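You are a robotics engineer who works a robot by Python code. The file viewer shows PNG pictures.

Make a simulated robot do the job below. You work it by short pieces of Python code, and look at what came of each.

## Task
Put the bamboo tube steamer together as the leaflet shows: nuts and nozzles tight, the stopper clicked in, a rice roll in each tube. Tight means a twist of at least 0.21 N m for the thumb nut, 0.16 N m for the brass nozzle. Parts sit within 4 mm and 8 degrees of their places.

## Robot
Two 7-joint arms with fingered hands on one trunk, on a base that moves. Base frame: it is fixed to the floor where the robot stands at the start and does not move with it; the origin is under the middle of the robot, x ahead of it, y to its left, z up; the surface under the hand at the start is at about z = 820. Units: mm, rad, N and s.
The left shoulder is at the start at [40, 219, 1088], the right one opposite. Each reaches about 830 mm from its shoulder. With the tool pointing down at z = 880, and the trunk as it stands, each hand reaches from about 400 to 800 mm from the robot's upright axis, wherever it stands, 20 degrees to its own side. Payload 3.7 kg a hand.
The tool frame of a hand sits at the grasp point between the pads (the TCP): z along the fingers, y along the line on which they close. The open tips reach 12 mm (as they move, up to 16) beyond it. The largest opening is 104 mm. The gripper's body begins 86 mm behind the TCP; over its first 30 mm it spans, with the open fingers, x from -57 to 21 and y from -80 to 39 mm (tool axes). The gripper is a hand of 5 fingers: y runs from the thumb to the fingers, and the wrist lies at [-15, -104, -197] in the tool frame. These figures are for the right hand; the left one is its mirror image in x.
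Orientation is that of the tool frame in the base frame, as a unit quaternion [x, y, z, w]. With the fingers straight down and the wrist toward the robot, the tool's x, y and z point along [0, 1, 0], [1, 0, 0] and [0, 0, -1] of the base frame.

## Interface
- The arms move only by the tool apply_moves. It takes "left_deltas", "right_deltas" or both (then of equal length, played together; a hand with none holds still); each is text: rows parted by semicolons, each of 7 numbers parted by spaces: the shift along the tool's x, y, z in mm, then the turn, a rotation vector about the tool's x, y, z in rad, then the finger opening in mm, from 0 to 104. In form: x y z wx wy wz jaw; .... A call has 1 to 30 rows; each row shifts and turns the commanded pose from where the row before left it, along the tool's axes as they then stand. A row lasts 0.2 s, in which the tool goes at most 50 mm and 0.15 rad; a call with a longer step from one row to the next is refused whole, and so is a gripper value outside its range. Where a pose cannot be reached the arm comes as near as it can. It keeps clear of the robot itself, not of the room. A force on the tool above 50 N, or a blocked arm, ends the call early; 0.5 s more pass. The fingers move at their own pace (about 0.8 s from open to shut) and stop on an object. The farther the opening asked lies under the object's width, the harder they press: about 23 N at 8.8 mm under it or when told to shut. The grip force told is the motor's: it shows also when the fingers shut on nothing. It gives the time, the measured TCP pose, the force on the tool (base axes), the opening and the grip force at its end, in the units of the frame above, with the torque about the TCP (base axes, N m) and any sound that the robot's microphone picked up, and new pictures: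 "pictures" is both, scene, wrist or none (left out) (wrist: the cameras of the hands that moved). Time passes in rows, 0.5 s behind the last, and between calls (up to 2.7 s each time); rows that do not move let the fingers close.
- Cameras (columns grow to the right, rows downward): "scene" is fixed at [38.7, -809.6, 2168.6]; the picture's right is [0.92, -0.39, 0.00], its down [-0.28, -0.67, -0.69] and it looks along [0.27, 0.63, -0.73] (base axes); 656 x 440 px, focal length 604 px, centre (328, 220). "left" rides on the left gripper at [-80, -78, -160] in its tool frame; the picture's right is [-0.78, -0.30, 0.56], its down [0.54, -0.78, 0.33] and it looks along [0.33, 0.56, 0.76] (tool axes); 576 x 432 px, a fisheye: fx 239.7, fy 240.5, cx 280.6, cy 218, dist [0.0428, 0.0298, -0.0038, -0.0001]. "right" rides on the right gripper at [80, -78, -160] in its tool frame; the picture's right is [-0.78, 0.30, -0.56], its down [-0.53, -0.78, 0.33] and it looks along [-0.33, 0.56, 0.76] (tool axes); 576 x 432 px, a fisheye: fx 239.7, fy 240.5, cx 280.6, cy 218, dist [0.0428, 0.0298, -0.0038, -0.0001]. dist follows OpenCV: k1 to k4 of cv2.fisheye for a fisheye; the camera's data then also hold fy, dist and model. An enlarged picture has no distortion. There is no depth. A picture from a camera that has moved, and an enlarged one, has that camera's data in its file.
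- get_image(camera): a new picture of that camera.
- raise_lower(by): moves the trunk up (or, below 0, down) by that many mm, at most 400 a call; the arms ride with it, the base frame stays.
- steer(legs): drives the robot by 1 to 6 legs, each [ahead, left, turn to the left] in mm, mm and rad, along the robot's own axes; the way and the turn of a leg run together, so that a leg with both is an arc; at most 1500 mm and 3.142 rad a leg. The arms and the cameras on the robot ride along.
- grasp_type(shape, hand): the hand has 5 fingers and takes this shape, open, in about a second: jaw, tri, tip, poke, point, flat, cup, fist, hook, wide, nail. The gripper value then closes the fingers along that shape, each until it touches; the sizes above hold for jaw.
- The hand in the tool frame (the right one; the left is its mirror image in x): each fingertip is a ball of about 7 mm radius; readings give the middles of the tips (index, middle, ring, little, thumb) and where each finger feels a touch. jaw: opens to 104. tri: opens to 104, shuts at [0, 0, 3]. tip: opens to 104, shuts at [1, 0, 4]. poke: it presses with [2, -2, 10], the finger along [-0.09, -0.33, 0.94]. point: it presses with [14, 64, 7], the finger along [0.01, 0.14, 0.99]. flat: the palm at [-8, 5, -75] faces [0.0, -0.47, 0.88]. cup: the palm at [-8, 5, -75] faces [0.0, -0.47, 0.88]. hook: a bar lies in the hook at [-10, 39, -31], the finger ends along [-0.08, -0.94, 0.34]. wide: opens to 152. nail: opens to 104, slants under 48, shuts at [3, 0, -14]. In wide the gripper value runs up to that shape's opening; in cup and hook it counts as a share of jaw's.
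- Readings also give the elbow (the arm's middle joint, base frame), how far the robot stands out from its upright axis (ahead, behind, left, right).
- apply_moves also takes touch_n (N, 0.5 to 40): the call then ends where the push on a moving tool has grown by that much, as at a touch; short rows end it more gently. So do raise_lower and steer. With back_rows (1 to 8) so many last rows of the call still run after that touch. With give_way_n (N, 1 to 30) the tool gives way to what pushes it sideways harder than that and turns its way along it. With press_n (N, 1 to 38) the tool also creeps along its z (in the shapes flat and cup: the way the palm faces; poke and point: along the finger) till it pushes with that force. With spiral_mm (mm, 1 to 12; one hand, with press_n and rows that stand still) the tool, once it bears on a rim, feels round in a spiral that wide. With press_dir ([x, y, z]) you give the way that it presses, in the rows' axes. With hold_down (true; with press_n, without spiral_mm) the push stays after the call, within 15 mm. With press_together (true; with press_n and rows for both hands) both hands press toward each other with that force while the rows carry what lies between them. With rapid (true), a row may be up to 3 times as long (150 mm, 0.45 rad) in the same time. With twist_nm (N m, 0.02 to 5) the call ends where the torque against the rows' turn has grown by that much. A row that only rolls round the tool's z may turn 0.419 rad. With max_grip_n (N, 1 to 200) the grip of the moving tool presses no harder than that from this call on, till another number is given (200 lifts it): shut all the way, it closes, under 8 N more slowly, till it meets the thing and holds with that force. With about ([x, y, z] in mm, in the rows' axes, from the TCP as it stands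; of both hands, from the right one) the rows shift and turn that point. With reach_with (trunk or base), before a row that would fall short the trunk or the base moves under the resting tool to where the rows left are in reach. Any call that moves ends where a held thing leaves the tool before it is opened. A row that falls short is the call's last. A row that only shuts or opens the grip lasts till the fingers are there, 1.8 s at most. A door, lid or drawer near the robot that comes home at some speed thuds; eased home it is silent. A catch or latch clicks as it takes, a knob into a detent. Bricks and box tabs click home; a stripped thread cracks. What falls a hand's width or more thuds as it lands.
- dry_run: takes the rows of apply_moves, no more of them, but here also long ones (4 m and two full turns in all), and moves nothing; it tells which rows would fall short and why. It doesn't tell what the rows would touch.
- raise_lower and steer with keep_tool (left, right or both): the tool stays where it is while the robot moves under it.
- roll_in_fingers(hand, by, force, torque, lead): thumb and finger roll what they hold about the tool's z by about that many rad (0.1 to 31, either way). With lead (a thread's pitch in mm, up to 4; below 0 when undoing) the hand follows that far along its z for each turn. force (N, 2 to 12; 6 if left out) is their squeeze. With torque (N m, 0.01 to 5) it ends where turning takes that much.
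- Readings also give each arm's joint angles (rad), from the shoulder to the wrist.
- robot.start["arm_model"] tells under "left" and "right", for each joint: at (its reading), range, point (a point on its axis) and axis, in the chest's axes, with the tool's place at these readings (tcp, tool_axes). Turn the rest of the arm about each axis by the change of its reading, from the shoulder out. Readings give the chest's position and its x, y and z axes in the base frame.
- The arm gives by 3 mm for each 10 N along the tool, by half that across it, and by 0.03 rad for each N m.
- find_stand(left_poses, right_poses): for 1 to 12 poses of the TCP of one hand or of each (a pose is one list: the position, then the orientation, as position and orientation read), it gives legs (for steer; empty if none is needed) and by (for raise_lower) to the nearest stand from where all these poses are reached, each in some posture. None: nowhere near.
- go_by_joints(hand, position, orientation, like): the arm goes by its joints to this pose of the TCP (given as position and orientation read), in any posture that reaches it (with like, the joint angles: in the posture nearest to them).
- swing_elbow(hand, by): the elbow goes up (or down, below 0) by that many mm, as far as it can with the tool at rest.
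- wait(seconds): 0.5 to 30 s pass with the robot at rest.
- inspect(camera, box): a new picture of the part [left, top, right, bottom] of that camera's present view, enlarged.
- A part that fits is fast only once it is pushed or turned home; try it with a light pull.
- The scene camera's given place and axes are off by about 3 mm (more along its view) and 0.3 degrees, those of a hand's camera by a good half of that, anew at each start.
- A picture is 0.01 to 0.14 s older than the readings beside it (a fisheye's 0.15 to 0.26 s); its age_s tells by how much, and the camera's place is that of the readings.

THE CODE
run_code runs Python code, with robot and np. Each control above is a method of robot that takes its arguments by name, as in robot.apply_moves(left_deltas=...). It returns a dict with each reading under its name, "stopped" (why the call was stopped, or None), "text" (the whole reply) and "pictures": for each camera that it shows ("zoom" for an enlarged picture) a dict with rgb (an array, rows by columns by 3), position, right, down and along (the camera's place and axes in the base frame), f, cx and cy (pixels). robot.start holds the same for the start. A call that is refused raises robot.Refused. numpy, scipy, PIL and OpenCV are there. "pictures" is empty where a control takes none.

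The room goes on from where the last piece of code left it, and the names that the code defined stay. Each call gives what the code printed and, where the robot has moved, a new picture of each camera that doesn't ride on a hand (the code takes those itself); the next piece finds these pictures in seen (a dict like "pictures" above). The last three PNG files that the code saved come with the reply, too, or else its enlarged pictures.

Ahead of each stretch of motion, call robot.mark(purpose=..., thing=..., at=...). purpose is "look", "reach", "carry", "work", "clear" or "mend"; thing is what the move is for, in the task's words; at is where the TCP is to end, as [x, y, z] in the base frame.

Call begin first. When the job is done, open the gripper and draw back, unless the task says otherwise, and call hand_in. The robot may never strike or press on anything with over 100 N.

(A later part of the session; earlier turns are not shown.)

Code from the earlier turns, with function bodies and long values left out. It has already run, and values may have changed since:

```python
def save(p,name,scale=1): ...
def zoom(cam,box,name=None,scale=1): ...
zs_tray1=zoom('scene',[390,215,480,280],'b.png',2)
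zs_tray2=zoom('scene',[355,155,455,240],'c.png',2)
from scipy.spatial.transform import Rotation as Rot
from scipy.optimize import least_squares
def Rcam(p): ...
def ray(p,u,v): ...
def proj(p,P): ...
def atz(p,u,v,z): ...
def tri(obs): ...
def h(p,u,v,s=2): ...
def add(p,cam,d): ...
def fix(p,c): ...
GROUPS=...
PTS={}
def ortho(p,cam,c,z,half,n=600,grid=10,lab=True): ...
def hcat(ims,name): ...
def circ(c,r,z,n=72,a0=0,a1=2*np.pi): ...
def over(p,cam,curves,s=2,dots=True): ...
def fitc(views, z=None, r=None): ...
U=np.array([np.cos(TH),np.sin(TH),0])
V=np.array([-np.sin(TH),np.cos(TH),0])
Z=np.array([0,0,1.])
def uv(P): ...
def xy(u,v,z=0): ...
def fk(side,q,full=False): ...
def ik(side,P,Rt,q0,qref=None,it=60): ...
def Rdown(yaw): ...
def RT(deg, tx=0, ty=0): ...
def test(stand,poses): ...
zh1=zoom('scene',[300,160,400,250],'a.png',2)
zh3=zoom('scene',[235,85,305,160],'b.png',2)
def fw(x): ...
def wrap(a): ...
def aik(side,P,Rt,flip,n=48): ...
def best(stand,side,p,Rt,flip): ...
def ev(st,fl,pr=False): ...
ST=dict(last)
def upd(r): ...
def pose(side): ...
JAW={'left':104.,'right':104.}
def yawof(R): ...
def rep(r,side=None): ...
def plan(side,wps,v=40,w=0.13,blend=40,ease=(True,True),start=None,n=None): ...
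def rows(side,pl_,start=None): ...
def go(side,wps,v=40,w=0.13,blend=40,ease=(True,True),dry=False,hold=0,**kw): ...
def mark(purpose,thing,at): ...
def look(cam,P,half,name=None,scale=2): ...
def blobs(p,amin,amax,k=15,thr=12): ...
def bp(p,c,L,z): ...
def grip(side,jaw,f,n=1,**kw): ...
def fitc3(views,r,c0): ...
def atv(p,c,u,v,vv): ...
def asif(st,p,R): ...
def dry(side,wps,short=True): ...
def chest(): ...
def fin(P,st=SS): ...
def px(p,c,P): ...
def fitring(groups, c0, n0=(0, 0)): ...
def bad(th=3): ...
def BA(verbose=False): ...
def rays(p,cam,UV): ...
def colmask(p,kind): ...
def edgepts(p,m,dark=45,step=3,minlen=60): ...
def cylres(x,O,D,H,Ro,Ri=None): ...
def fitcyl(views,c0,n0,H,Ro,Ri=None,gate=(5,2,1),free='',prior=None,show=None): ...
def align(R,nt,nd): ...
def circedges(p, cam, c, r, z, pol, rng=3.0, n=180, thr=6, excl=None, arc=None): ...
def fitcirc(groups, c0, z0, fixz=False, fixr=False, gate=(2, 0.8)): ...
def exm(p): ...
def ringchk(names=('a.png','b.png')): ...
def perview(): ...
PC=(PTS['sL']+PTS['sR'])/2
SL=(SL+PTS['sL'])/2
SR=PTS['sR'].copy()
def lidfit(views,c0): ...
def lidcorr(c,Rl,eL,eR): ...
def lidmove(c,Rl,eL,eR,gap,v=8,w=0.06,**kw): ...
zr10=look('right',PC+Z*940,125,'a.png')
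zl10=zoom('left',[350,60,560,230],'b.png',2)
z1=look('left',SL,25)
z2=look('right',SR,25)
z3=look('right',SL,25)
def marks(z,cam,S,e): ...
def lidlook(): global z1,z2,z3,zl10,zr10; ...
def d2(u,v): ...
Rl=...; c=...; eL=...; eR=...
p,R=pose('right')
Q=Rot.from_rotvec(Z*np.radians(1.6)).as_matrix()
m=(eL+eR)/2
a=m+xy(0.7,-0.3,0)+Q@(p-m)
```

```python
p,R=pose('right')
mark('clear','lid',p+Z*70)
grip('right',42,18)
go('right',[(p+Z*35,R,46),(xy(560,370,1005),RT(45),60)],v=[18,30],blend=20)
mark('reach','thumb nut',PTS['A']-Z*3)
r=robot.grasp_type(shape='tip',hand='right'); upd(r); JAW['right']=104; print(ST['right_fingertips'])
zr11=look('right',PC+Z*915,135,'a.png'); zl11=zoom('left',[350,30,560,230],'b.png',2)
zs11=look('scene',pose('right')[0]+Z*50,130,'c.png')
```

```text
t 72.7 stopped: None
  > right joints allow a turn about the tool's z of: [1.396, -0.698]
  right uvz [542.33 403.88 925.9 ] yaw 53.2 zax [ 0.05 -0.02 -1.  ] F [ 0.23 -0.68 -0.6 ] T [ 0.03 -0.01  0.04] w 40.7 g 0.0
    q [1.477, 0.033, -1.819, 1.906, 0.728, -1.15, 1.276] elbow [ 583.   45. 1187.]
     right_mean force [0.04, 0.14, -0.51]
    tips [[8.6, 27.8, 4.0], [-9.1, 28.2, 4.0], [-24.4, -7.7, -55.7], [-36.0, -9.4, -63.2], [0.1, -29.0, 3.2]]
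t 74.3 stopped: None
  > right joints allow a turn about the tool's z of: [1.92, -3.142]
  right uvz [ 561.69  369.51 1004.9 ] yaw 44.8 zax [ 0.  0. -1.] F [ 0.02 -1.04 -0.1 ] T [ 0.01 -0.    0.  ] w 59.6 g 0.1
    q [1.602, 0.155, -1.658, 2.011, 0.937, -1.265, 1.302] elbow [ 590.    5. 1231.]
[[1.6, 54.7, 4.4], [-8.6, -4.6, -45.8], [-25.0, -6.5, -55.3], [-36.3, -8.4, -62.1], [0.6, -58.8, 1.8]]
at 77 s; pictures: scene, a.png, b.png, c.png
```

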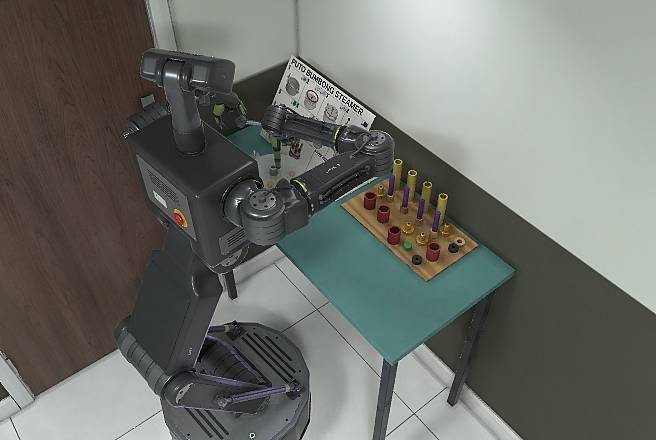

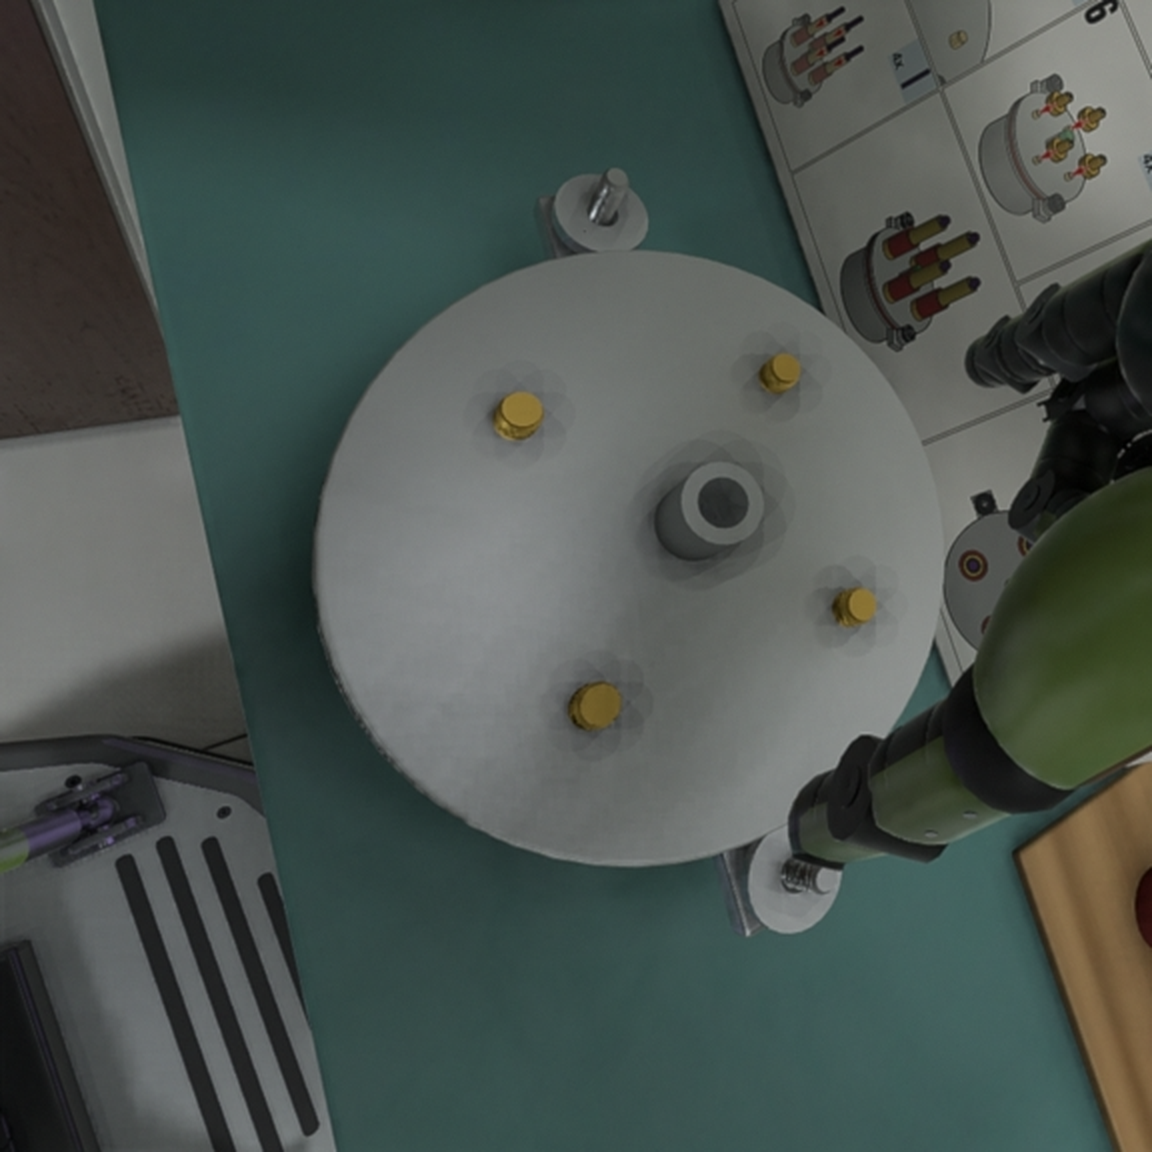

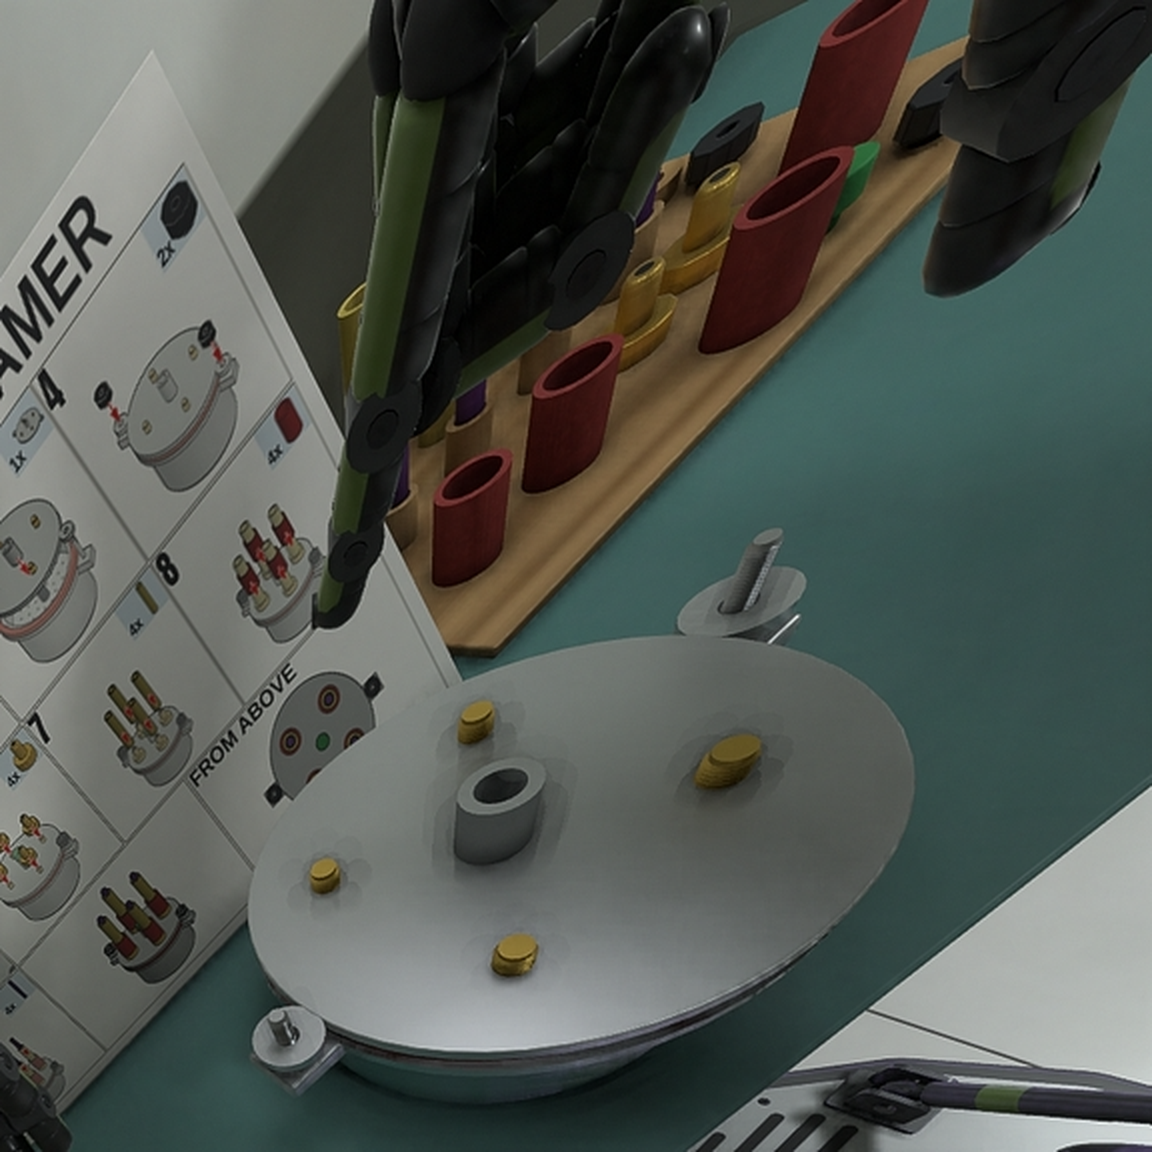

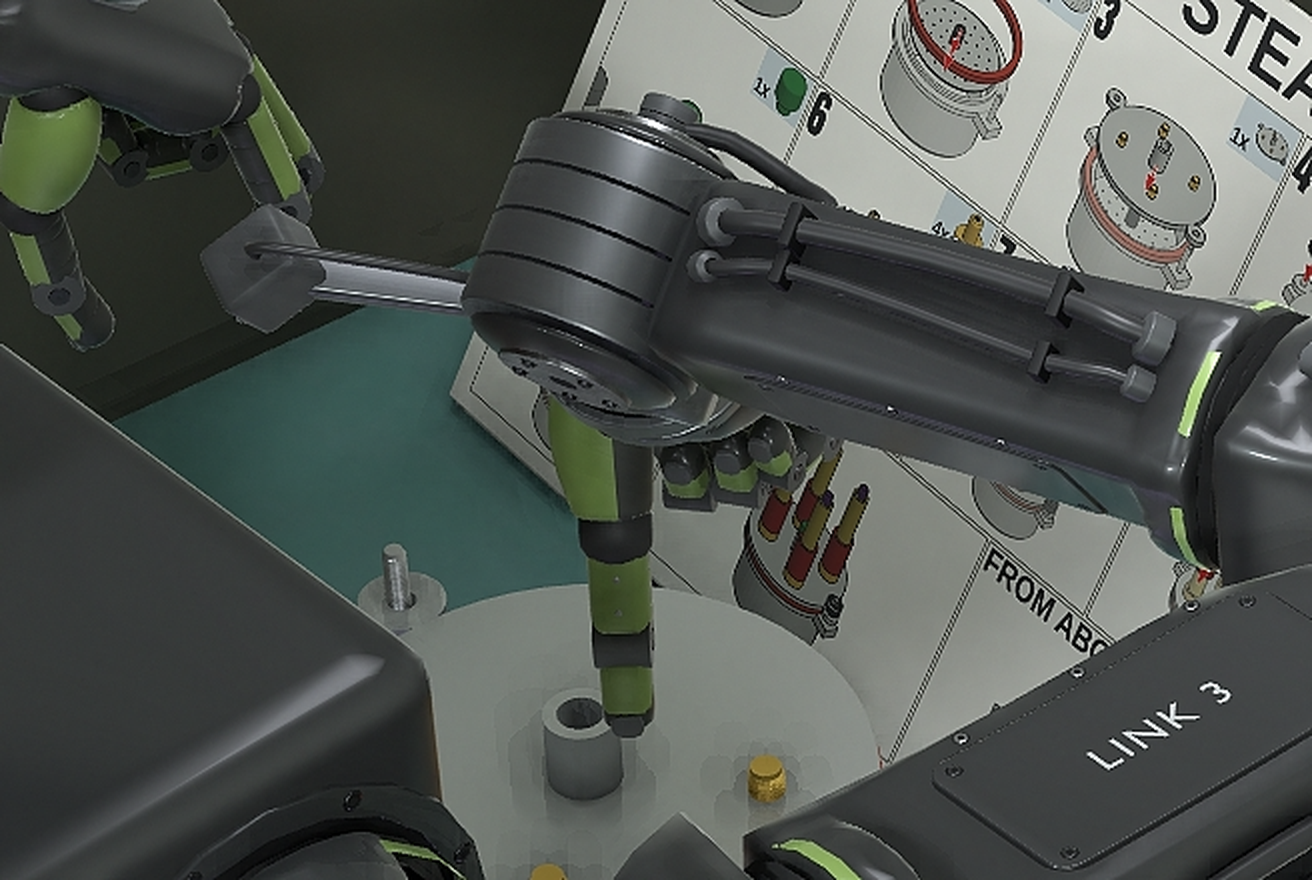

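```python
add(zr11,'right',dict(P1=(785,369),P2=(860,605),P3=(599,704),P4=(522,410),NK=(723,502),sL=(615,179)))
add(zl11,'left',dict(P1=(323,867),P2=(477,712),P3=(736,749),P4=(517,947),NK=(501,786)))
add(zs11,'scene',dict(P2=(766,767),NK=(581,712)))
GROUPS.append(['P1','P2','P3','P4']); _=BA()
for k in ['P1','P2','P3','P4','NK','sL','sR']: print(k,uv(PTS[k]))
def intool(p_,cam,u,v,pos,Rt,x):
    o,d=ray(fix(p_,cam),*h(p_,u,v)[1:]); o=Rt.T@(o-pos); d=Rt.T@d; return o+d*(x-o[0])/d[0]
p,R=pose('right')
print('mid DIP',R.T@(tri([(fix(zl11,'left'),)+h(zl11,588,270)[1:],(fix(zr11,'right'),)+h(zr11,1037,497)[1:]])[0]-p))
print('idx PIP',R.T@(tri([(fix(zl11,'left'),)+h(zl11,381,430)[1:],(fix(zr11,'right'),)+h(zr11,1044,316)[1:]])[0]-p))
print('idx DIP',R.T@(tri([(fix(zl11,'left'),)+h(zl11,356,555)[1:],(fix(zr11,'right'),)+h(zr11,998,343)[1:]])[0]-p))
print('mid PIP',intool(zl11,'left',438,380,p,R,-1))
p0=np.array([424.9,37.2,1146.2]); R0=Rdown(0)
for n_,u,v,x in [('lit DIP',657,712,-47),('lit PIP',746,691,-52),('lit tip',600,675,-36.5),('ring tip',585,625,-25),('lit MCP',755,575,-50),('knuckle a',700,340,-15),('knuckle b',775,480,-35),('ring PIP?',786,600,-36)]: print(n_,intool(zh1,'scene',u,v,p0,R0,x))
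pl0=np.array([381.0,433.1,1100.3])
for n_,u,v,x in [('L idx PIP',829,603,-17),('L idx DIP',870,672,-17),('L mid PIP',874,518,1),('L ring DIP',586,552,17),('L ring PIP',695,527,19),('L idx MCP',755,465,-14),('L th IP',412,749,-8),('L th MCP',445,615,0),('L th base',490,480,0)]: print(n_,intool(zh3,'scene',u,v,pl0,R0,x))
```

```text
cal [[-2.96 -1.9   5.96 -4.4  -0.5  -5.42]
 [ 0.07  0.45 -1.64 -2.37 -0.77 -1.99]
 [ 0.14  1.78  0.63 -0.17  1.49 -4.33]
 [-0.17 -0.65  0.77  0.44 -0.3   0.55]] cost 51.1 pose noise 0.22 0.44
P1 [587.76 441.05 919.32]
P2 [586.66 359.34 919.3 ]
P3 [504.98 360.06 919.31]
P4 [505.78 441.91 919.3 ]
NK [546.31 400.71 935.14]
sL [546.41 507.54 929.26]
sR [544.87 295.86 929.25]
mid DIP [ -1.68   2.93 -33.61]
idx PIP [ 11.07  41.43 -35.96]
idx DIP [  7.58  48.59 -11.3 ]
mid PIP [ -1.    28.37 -31.94]
lit DIP [-47.     0.79 -41.26]
lit PIP [-52.    20.13 -45.14]
lit tip [-36.5  -8.6 -46.8]
ring tip [-25.    -7.31 -51.2 ]
lit MCP [-50.    21.64 -80.2 ]
knuckle a [ -15.     22.79 -119.94]
knuckle b [-35.    32.88 -91.31]
ring PIP? [-36.    37.05 -52.08]
L idx PIP [-17.    44.95 -36.95]
L idx DIP [-17.    53.83 -13.9 ]
L mid PIP [  1.    62.79 -42.96]
L ring DIP [ 17.    -1.79 -40.91]
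L ring PIP [ 19.    25.19 -38.55]
L idx MCP [-14.    30.58 -78.51]
L th IP [ -8.   -53.61 -18.3 ]
L th MCP [  0.   -40.52 -47.16]
L th base [  0.   -26.87 -81.31]
at 77 s; pictures: none, as the robot has not moved
```

```python
zt=zs_tray1
def poly(p_,cam,L,z,c):
    W=bp(p_,cam,L,z); W=W-np.r_[c[:2],z]; return np.hypot(W[:,0],W[:,1]).round(1),(np.degrees(np.arctan2(W@V,W@U))).round(1)
cA=atz(fix(zt,'scene'),*h(zt,414,591)[1:],845.3); cB=atz(fix(zt,'scene'),*h(zt,910,432)[1:],845.3)
print('A',*poly(zt,'scene',[(392,539),(436,541),(471,563),(486,597),(470,630),(433,646),(389,643),(354,621),(341,586),(355,555)],845.3,cA))
print('B',*poly(zt,'scene',[(891,381),(935,385),(968,408),(980,442),(962,472),(925,487),(881,483),(848,460),(837,426),(854,396)],845.3,cB))
cN=atz(fix(zt,'scene'),*h(zt,497,253)[1:],863.8)
for z_ in (839,840,841): print('N3',*poly(zt,'scene',[(398,345),(412,368),(448,386),(497,388),(538,378),(565,352),(570,318)],z_,cN))
print('stop',fitc([(zt,'scene',[(232,410),(250,376),(290,363),(335,382),(346,410)])],z=851))
print('sleeve',fitc([(zt,'scene',[(557,420),(585,378),(645,363),(715,392),(734,435),(705,482),(645,496),(575,468)])],z=875.5),fitc([(zt,'scene',[(578,425),(600,390),(645,378),(700,400),(713,435),(690,470),(645,481),(592,460)])],z=875.5))
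print('tube',fitc([(zs_tray2,'scene',[(1004,428),(1022,403),(1053,396),(1088,409),(1101,433),(1085,457),(1053,463),(1015,451)])],z=939.5),fitc([(zs_tray2,'scene',[(1020,429),(1053,406),(1086,432),(1053,453)])],z=939.5))
print({k:uv(PTS[k]) for k in ['A','B','stop','N1','N2','N3','N4','S1','S2','S3','S4','T1','T2','T3','T4','R1','R2','R3','R4','ring','lf1','lf2','lf3']})
```

```text
A [14.5 14.9 14.8 15.  14.9 15.  15.5 15.6 15.2 15. ] [  64.6   28.1   -7.1  -44.2  -82.8 -118.7 -153.4  173.3  137.   101.4]
B [14.5 15.1 15.  14.8 14.6 15.4 16.4 16.3 15.4 14.6] [  59.9   23.3  -11.2  -48.9  -87.8 -124.4 -157.9  170.8  135.8   98.1]
N3 [19.4 19.9 18.7 16.7 17.2 18.1 19.4] [ 155.2  175.6 -158.2 -124.2  -91.5  -58.7  -27.9]
N3 [19.9 20.6 19.5 17.6 17.8 18.2 19.1] [ 157.5  177.3 -157.4 -125.1  -93.7  -61.5  -30.4]
N3 [20.3 21.2 20.4 18.4 18.4 18.4 18.7] [ 159.7  178.9 -156.7 -125.9  -95.8  -64.3  -33. ]
stop (array([ 77174.4 , 189878.12, 204552.25,    851.  ]), array([ 6. , -3.5, -7.1, -1.6,  6.3]))
sleeve (array([746.51, 104.49,  18.36, 875.5 ]), array([-0.1, -0.5,  0.1,  0.5, -0. , -0.5, -0.1,  0.7])) (array([746.57, 104.46,  14.13, 875.5 ]), array([-0.2, -0.6,  0.1,  0.6, -0.2, -0.5,  0.1,  0.6]))
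tube (array([830.78, 217.16,  13.51, 939.5 ]), array([-0.1, -0.6,  0.2,  0.4, -0. , -0.3, -0.3,  0.7])) (array([831.02, 217.27,   9.31, 939.5 ]), array([-0.1,  0.1, -0.1,  0.1]))
{'A': array([699.19, -83.46, 845.49]), 'B': array([ 812.34, -116.29,  845.48]), 'stop': array([709.44, -33.04, 851.62]), 'N1': array([800.5 , 186.76, 863.87]), 'N2': array([761.31,  19.44, 863.84]), 'N3': array([766.3 , -36.  , 863.77]), 'N4': array([848.6 , -52.57, 863.81]), 'S1': array([740.6 , 169.77, 875.2 ]), 'S2': array([735.99, 102.17, 875.17]), 'S3': array([703.02,  18.79, 875.19]), 'S4': array([747.83, -96.62, 875.19]), 'T1': array([858.54, 180.76, 939.41]), 'T2': array([858.89, 116.89, 939.39]), 'T3': array([858.61,  53.01, 939.4 ]), 'T4': array([859.02, -10.81, 939.4 ]), 'R1': array([807.96, 150.38, 928.51]), 'R2': array([808.27,  86.53, 928.51]), 'R3': array([808.24,  22.92, 928.51]), 'R4': array([808.66, -40.69, 928.51]), 'ring': array([ 846.85, -108.56,  839.32]), 'lf1': array([ 821.98,  256.3 , 1084.26]), 'lf2': array([672.29, 255.95, 823.82]), 'lf3': array([860.01, 254.95, 825.26])}
at 77 s; pictures: none, as the robot has not moved
```

```python
def caps(a,b,ra,rb,n=6): return [np.r_[np.array(a)*(1-s)+np.array(b)*s,ra*(1-s)+rb*s] for s in np.linspace(0,1,n)]
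def handmodel(w,shape='tip',side='right'):
    t=w/2+7; S=[]
    def finger(x0,x1,mcp):
        pip=(x0,36+0.1*t,-37); dip=(x1,min(t+9,0.55*t+19),-12)
        return caps(mcp,pip,10,9.5)+caps(pip,dip,9.5,9)+caps(dip,(x1,t,4),9,7.2)
    if shape=='tip':
        S+=finger(5,2,(11,26,-82)); S+=caps((-9,30,-88),(-9,28,-32),10,9.5)+caps((-9,28,-32),(-9,3,-34),9.5,9)+caps((-9,3,-34),(-8.5,-4,-58),9,7.2)
    else:
        S+=finger(10,9,(11,26,-82))+finger(-9,-9,(-9,30,-88))
    S+=caps((-27,26,-85),(-27,25,-38.5),10,9.5)+caps((-27,25,-38.5),(-25,-2,-41),9.5,9)+caps((-25,-2,-41),(-25,-6,-64),9,7.2)
    S+=caps((-46,20,-80),(-45,20,-45),10,9)+caps((-45,20,-45),(-40,1,-42),9,8)+caps((-40,1,-42),(-36,-8,-68),8,7)
    ip=(0,-min(t+10,0.65*t+18),-18); mc=(1,-(0.25*t+28),-47)
    S+=caps((0,-t,2),ip,7.5,9.5)+caps(ip,mc,9.5,12)+caps(mc,(2,-30,-70),12,19)+caps((2,-30,-70),(2,-35,-95),19,19)
    for x in np.linspace(-43,7,5): S+=caps((x,22 if x>-35 else 16,-92),(x*0.6-6,-55,-140),15,22,7)+caps((x,-10,-95),(x*0.8-3,-45,-110),14,18,4)
    S+=caps((-15,-60,-138),(-15,-104,-197),42,58,4)+caps((80,-82,-168),(20,-95,-185),26,14,4)
    S=np.array(S)
    if side=='left': S[:,0]*=-1
    return S
OB={}
for k in ['T1','T2','T3','T4']: OB[k]=[(PTS[k].copy(),13.5)]
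for k in ['R1','R2','R3','R4']: OB[k]=[(PTS[k]+Z*1.5,7.8)]; OB['cup'+k]=[(np.r_[PTS[k][:2],853],13)]
for k in ['S1','S2','S3','S4']: OB[k]=[(PTS[k].copy(),18.4)]
for k in ['N1','N2','N3','N4']: OB[k]=[(PTS[k].copy(),8.7),(np.r_[PTS[k][:2],840.5],19)]
for k in ['A','B']: OB[k]=[(PTS[k].copy(),15)]
OB['stop']=[(PTS['stop'].copy(),12)]; OB['ring']=[(PTS['ring'].copy(),15.5)]
WALL=912.5
def clear(P,R,w,skip=(),shape='tip',side='right',S=None):
    S=handmodel(w,shape,side) if S is None else S; X=S[:,:3]@R.T+P; r=S[:,3]; out={}
    for k,L in OB.items():
        if k in skip: continue
        d=[]
        for c,rad in L:
            dr=np.hypot(X[:,0]-c[0],X[:,1]-c[1])-rad; dz=X[:,2]-c[2]
            d.append((np.where((dr>0)&(dz>0),np.hypot(dr,dz),np.maximum(dr,dz))-r).min())
        out[k]=min(d)
    u,v,z=X@U,X@V,X[:,2]
    out['wall']=(WALL-u-r).min()
    e=np.array([149.7,260.4]); L=np.linalg.norm(e); e/=L; s=np.clip((u-672.3)*e[0]+(z-823.8)*e[1],0,L)
    out['leaf']=(np.sqrt((u-672.3-s*e[0])**2+(z-823.8-s*e[1])**2+np.clip(255-v,0,None)**2)-r-2).min()
    k=min(out,key=out.get); return out[k],k
def margin(side,P,R):
    C,Rc=chest(); r=aik(side,Rc.T@(P-C),Rc.T@R,False)
    if r is None: return -1
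    Q,M,El=r; Ew=El@Rc.T+C; M=np.where((Ew@V>650)|((Ew@U>370)&(Ew[:,2]<930)),-1,M); return M.max()
def scan(k,z,w,skip=(),side='right',shape='tip',yaws=range(-110,121,10)):
    P=np.r_[PTS[k][:2],z]; o=[]
    for y in yaws:
        c,n_=min(clear(P+Z*dz,RT(y),w,(k,)+tuple(skip),shape,side) for dz in (0,20,40,60,90,130,170)); m=min(margin(side,P,RT(y)),margin(side,P+Z*120,RT(y)))
        if c>-2: o.append('%d:%.0f%s(%.2f)'%(y,c,n_,m))
    print(k,side,' '.join(o))
scan('A',843,40); scan('B',843,40,['A']); scan('stop',848,36,['A','B'])
for k in ['N1','N2','N3','N4']:
    for sd in ['right','left']: scan(k,857,28,['A','B','stop'],sd)
```

```text
A right -110:-1stop(0.19) -100:-1stop(0.26) -90:0stop(0.31) -80:4stop(0.36) -70:8stop(0.33) -60:3S4(0.42) 60:-1S4(0.82) 90:0stop(0.64) 100:3S4(0.58) 110:7S4(0.52) 120:7S4(0.47)
B right -80:10wall(0.42) -70:17R4(0.51) -60:13ring(0.53) -50:9ring(0.64) -40:4ring(0.68) -30:-1ring(0.76) 50:1ring(0.43) 60:5ring(0.33) 70:10ring(0.19) 80:14ring(-0.06) 90:19ring(-1.00) 100:9wall(-1.00)
stop right -110:-1S3(0.15) -50:1S3(0.41) -40:7S3(0.47) -30:9N3(0.44) -20:7N3(0.42) -10:5N3(0.42) 0:6N3(0.43) 10:8N3(0.46) 20:10N3(0.50) 30:13S4(0.55) 40:13S3(0.62) 50:7S3(0.69) 60:1S3(0.77)
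N1 right 
N1 left -10:-1T1(0.40) 10:-2T1(0.29) 20:2T1(0.22) 30:5S1(0.14) 40:6R1(0.03) 50:1R1(-1.00)
N2 right -110:13N3(0.24) -100:10N3(0.29) -90:9N3(0.35) -80:9N3(0.34) -70:12N3(0.39) -60:16N3(0.42) -50:11R3(0.47) -40:6R3(0.50) -30:2R3(0.60) 20:-1R3(0.67) 30:-0R3(0.72) 120:-1R3(0.27)
N2 left -110:-2R3(-1.00) -20:-0R3(-0.10) -10:-1R3(-0.18) 30:-2R3(-1.00) 40:3R3(-1.00) 50:7R3(-1.00) 60:11R3(-1.00) 70:15N3(-1.00) 80:12N3(-1.00) 90:10N3(-1.00) 100:10N3(-1.00) 110:12N3(-1.00) 120:12S3(-1.00)
N3 right -110:3S4(0.27) -100:5S4(0.28) -90:8S4(0.34) -80:10N2(0.37) -70:12N2(0.39) -60:7R4(0.46) -50:2R4(0.48) 120:3R4(0.15)
N3 left 30:-1R4(-1.00) 40:3R4(-1.00) 50:8R4(-1.00) 60:6S4(-1.00) 70:5S4(-1.00) 80:5S4(-1.00) 90:7S4(-1.00) 100:9N2(-1.00) 110:10N2(-1.00) 120:6R4(-1.00)
N4 right -50:-1R4(0.59)
N4 left -60:-1T4(-1.00)
at 77 s; pictures: none, as the robot has not moved
```

```python
OB['pot']=[(np.r_[PC[:2],909],93),(np.r_[PC[:2],936],12.5),(SL.copy(),15),(SR.copy(),15)]
def chk(side,wps,skip=(),shape='tip',held=None,**kw):
    pl_=plan(side,wps,v=10,w=0.05,blend=kw.get('blend',40)); o=[]
    for q,S_,j in pl_:
        Sm=handmodel(j if held is None else held[0],shape,side)
        if held is not None: Sm=np.r_[Sm,np.array(caps((0,0,0),(0,0,held[1]-held[2]*.6),held[2],held[2]))]
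        o.append(clear(q,S_,j,skip,S=Sm)+(uv(q).round(),))
    print('clearance',min(o,key=lambda x:x[0]))
def flat(P): return np.r_[P[:2],0]
A0=flat(PTS['A'])
wp=[(xy(660,40,990),RT(-35),60),(A0+Z*893,RT(-64),44)]
chk('right',wp,['A'],blend=70); go('right',wp+[(A0+Z*843,)],blend=70,dry=True)
mark('reach','thumb nut',A0+Z*843)
go('right',wp,v=45,w=0.14,blend=70)
za=look('right',PTS['A'],60,'a.png'); zs=look('scene',PTS['A']+Z*50,110,'b.png'); print(px(za,'right',PTS['A']),ST['right_fingertips'])
```

```text
clearance (np.float64(15.321777576058977), 'S4', array([699., -83., 893.]))
18 rows; every row is in reach
right fingertips at the last pose, as now bent (base frame): [[731.0, 62.0, 838.0], [684.0, 101.0, 888.0], [670.0, 93.0, 896.0], [661.0, 86.0, 904.0], [654.0, 149.0, 841.0]]
t 82.7 stopped: None
  > right joints allow a turn about the tool's z of: [1.047, -1.571]
  right uvz [695.3  -84.58 890.7 ] yaw -63.9 zax [-0. -0. -1.] F [ 0.41 -1.15  0.  ] T [-0.   -0.04  0.03] w 44.8 g 0.0
    q [1.381, 0.981, -1.77, 1.894, 0.833, -1.665, 2.234] elbow [ 483. -230. 1181.]
[[611.3 528.4]] [[-0.4, 29.1, 4.1], [-9.2, -4.2, -47.0], [-25.0, -6.5, -55.3], [-36.3, -8.4, -62.1], [-0.5, -29.5, 3.3]]
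at 83 s; pictures: scene, a.png, b.png
```

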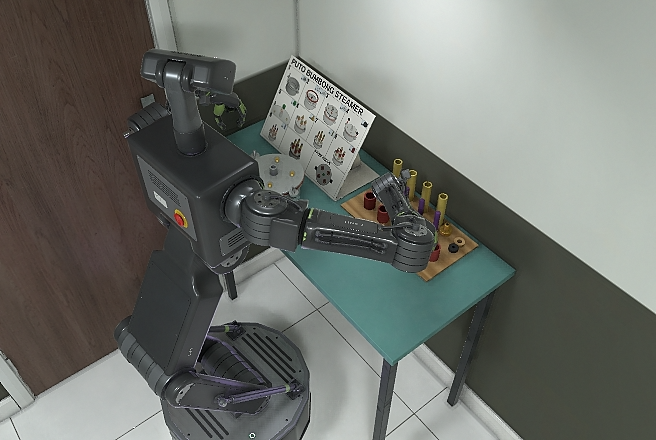

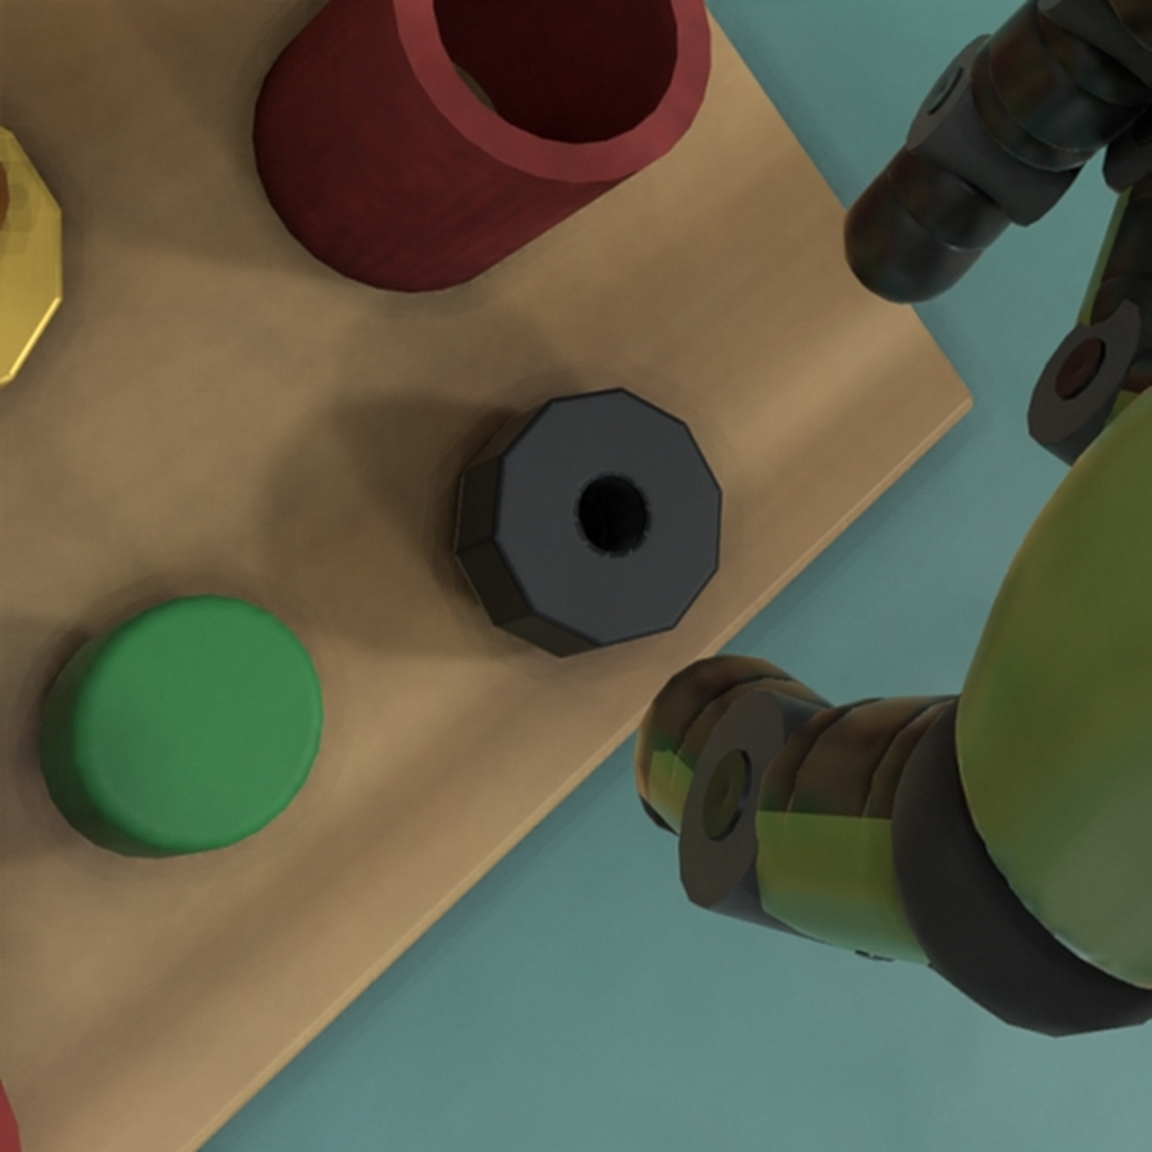

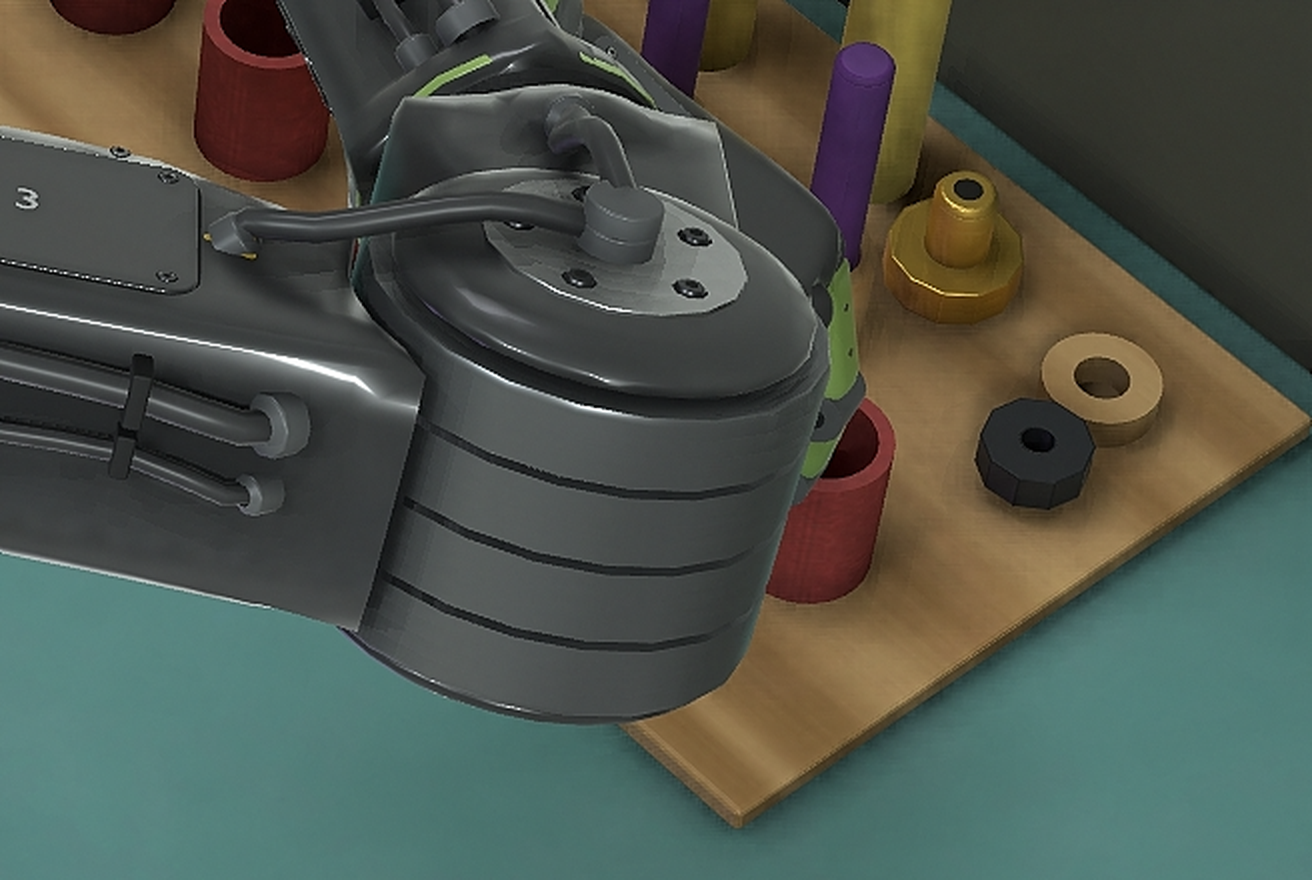

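```python
add(za,'right',dict(A=(613,515),stop=(197,722)))
A0=flat(atz(fix(za,'right'),*h(za,613,515)[1:],845.4)); print(uv(A0))
print(poly(za,'right',[(622,389),(684,422),(722,490),(718,570),(676,627),(602,645),(532,612),(495,539),(499,458),(551,400)],845.4,A0))
wp=[(A0+Z*868,RT(-64),42),(A0+Z*843.5,RT(-64),40)]
chk('right',wp,['A'],blend=10)
go('right',wp,v=[18,12],blend=10,touch_n=5)
za=look('right',A0+Z*843,40,'a.png'); print(ST['right_fingertips'])
def rel(z,u,v,zz,side='right'):
    p,R=pose(side); P=atz(fix(z,z['cam']),*h(z,u,v)[1:],zz); t=R.T@(P-p); print('world',uv(P),'tool',t); return P,t
```

```text
[700.22 -84.63   0.  ]
(array([14.7, 14.8, 14.7, 14.7, 14.6, 14.5, 14.8, 14.7, 15.1, 14.8]), array([ -43.5,  -78.1, -114.4, -151.7,  173.9,  135.6,   99.5,   64.3,   29.4,   -7.2]))
clearance (np.float64(5.892673334092974), 'S4', array([700., -85., 844.]))
t 85.7 stopped: None
  > right joints allow a turn about the tool's z of: [1.222, -1.571]
  right uvz [701.55 -82.98 844.9 ] yaw -64.0 zax [-0.01 -0.   -1.  ] F [-0.95  0.68 -0.9 ] T [ 0.01 -0.02  0.  ] w 40.3 g 0.1
    q [1.321, 0.929, -1.826, 1.799, 0.785, -1.571, 2.274] elbow [ 493. -220. 1164.]
[[0.1, 26.8, 4.1], [-9.2, -4.2, -47.0], [-25.0, -6.5, -55.3], [-36.3, -8.4, -62.1], [-0.5, -29.5, 3.3]]
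at 86 s; pictures: scene, a.png
```

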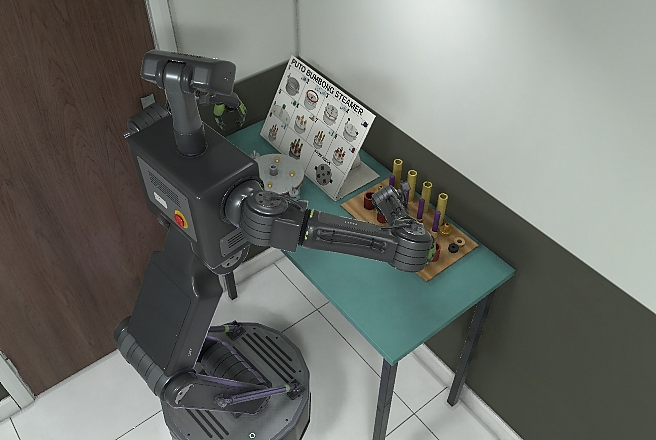

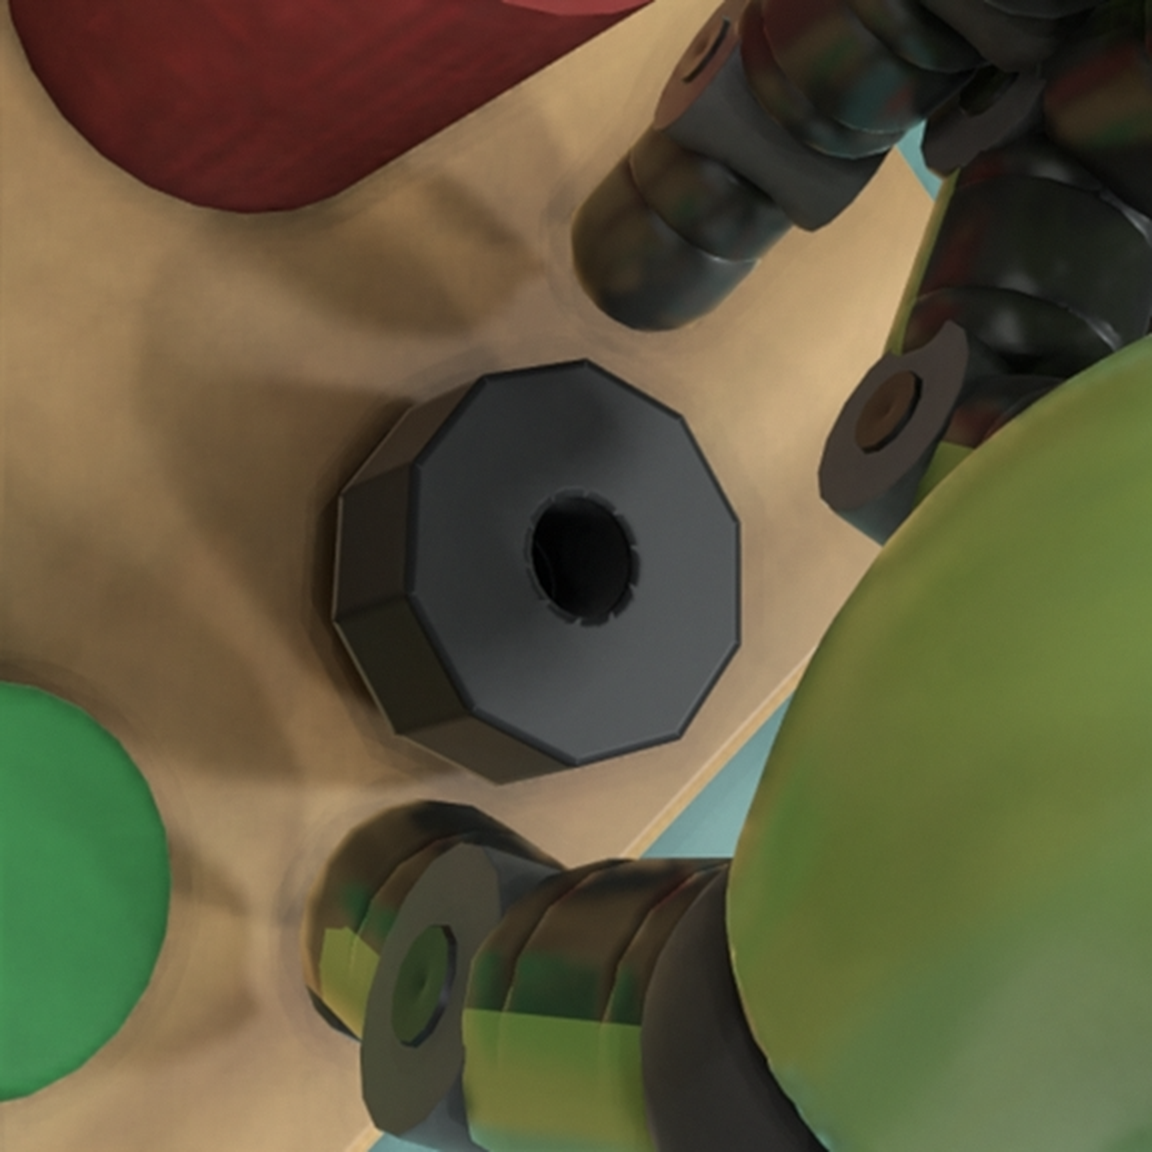

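```python
NV=[(586,360),(682,415),(740,522),(740,642),(681,738),(578,765),(472,709),(410,594),(415,464),(484,377)]
def ngon(z,L,r,z0):
    # horizontal regular polygon of known radius: returns centre (with height from its size)
    RS=np.array([ray(fix(z,z['cam']),*h(z,u,v)[1:]) for u,v in L]); O,D=RS[:,0],RS[:,1]
    def f(x):
        P=O+D*((x[2]-O[:,2])/D[:,2])[:,None]; return np.hypot(P[:,0]-x[0],P[:,1]-x[1])-r
    P=O+D*((z0-O[:,2])/D[:,2])[:,None]; s=least_squares(f,P.mean(0)); return s.x,s.fun.std()
P,t=rel(za,582,557,845.4); print(poly(za,'right',NV,845.4,P))
p,R=pose('right'); c,sd=ngon(za,NV,14.75,845.4); print(uv(c),R.T@(c-p),sd)
print(px(za,'right',np.array(ST['right_fingertips'])@R.T+p))
```

```text
world [700.44 -82.8  845.4 ] tool [-0.93 -0.65 -0.49]
(array([14.8, 14.9, 14.9, 14.8, 14.8, 14.7, 14.7, 14.7, 14.8, 14.8]), array([ -43.5,  -79.4, -115.3, -150.9,  172.8,  136.5,   99.9,   64.4,   28.3,   -7.3]))
[700.53 -82.67 845.75] [-0.79 -0.73 -0.85] 0.041936961077084105
[[ 648.9  257.3]
 [1097.6  526.5]
 [1382.4  662.8]
 [1603.4  765. ]
 [ 412.3  942.1]]
at 86 s; pictures: none, as the robot has not moved
```

```python
r=robot.apply_moves(right_deltas='-0.7 0 1 0 0 0 33;0 0 0 0 0 0 0',max_grip_n=10); JAW['right']=0; rep(r,'right'); print(ST['right_fingertips'])
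assert 20<ST['right_gripper_width']<31
OB.pop('A'); p,R=pose('right'); SR=PTS['sR'].copy(); SL=PTS['sL'].copy(); S0_=flat(SR)
wp=[(p+Z*25,),(p+Z*95,),(xy(600,170,975),RT(-10)),(S0_+Z*975,RT(15)),(S0_+Z*953,)]
chk('right',wp,held=(28,16,15),blend=45)
mark('carry','thumb nut',S0_+Z*944)
go('right',wp,v=[16,35,45,35,12],w=0.14,blend=45)
za=look('right',S0_+Z*942,40,'a.png'); zb=look('left',S0_+Z*940,32,'b.png'); print(ST['right_fingertips'])
```

```text
t 87.4 stopped: None
  > right joints allow a turn about the tool's z of: [1.222, -1.571]
  right uvz [700.86 -84.76 843.  ] yaw -64.0 zax [-0.01 -0.   -1.  ] F [ 0.29 -0.08  0.  ] T [-0.04  0.01 -0.02] w 24.4 g 4.0
    q [1.318, 0.932, -1.827, 1.801, 0.784, -1.569, 2.276] elbow [ 492. -220. 1161.]
     right_touch [[-1.3, 13.6, 3.6], None, None, None, [-0.1, -16.3, 2.6]]
[[-0.4, 17.9, 3.8], [-9.1, -4.4, -52.6], [-24.9, -6.9, -61.0], [-36.0, -7.6, -67.2], [-0.2, -21.1, 3.2]]
clearance (np.float64(1.6063094938227778), 'pot', array([545., 296., 953.]))
t 91.9 stopped: None
  > right joints allow a turn about the tool's z of: [1.222, -1.222]
  right uvz [545.61 296.45 954.3 ] yaw 15.0 zax [ 0.01 -0.   -1.  ] F [-0.18 -0.26 -0.5 ] T [0.01 0.02 0.03] w 24.2 g 6.2
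    q [1.508, 0.173, -1.78, 2.194, 0.771, -1.644, 1.906] elbow [ 586.   -1. 1195.]
     right_touch [[-0.8, 14.3, 4.2], None, None, None, [-0.8, -16.0, 3.7]]
[[0.3, 19.7, 3.8], [-8.9, -3.5, -57.6], [-24.5, -4.8, -64.9], [-37.1, -4.1, -69.9], [-0.2, -21.1, 3.2]]
at 92 s; pictures: scene, a.png, b.png
```

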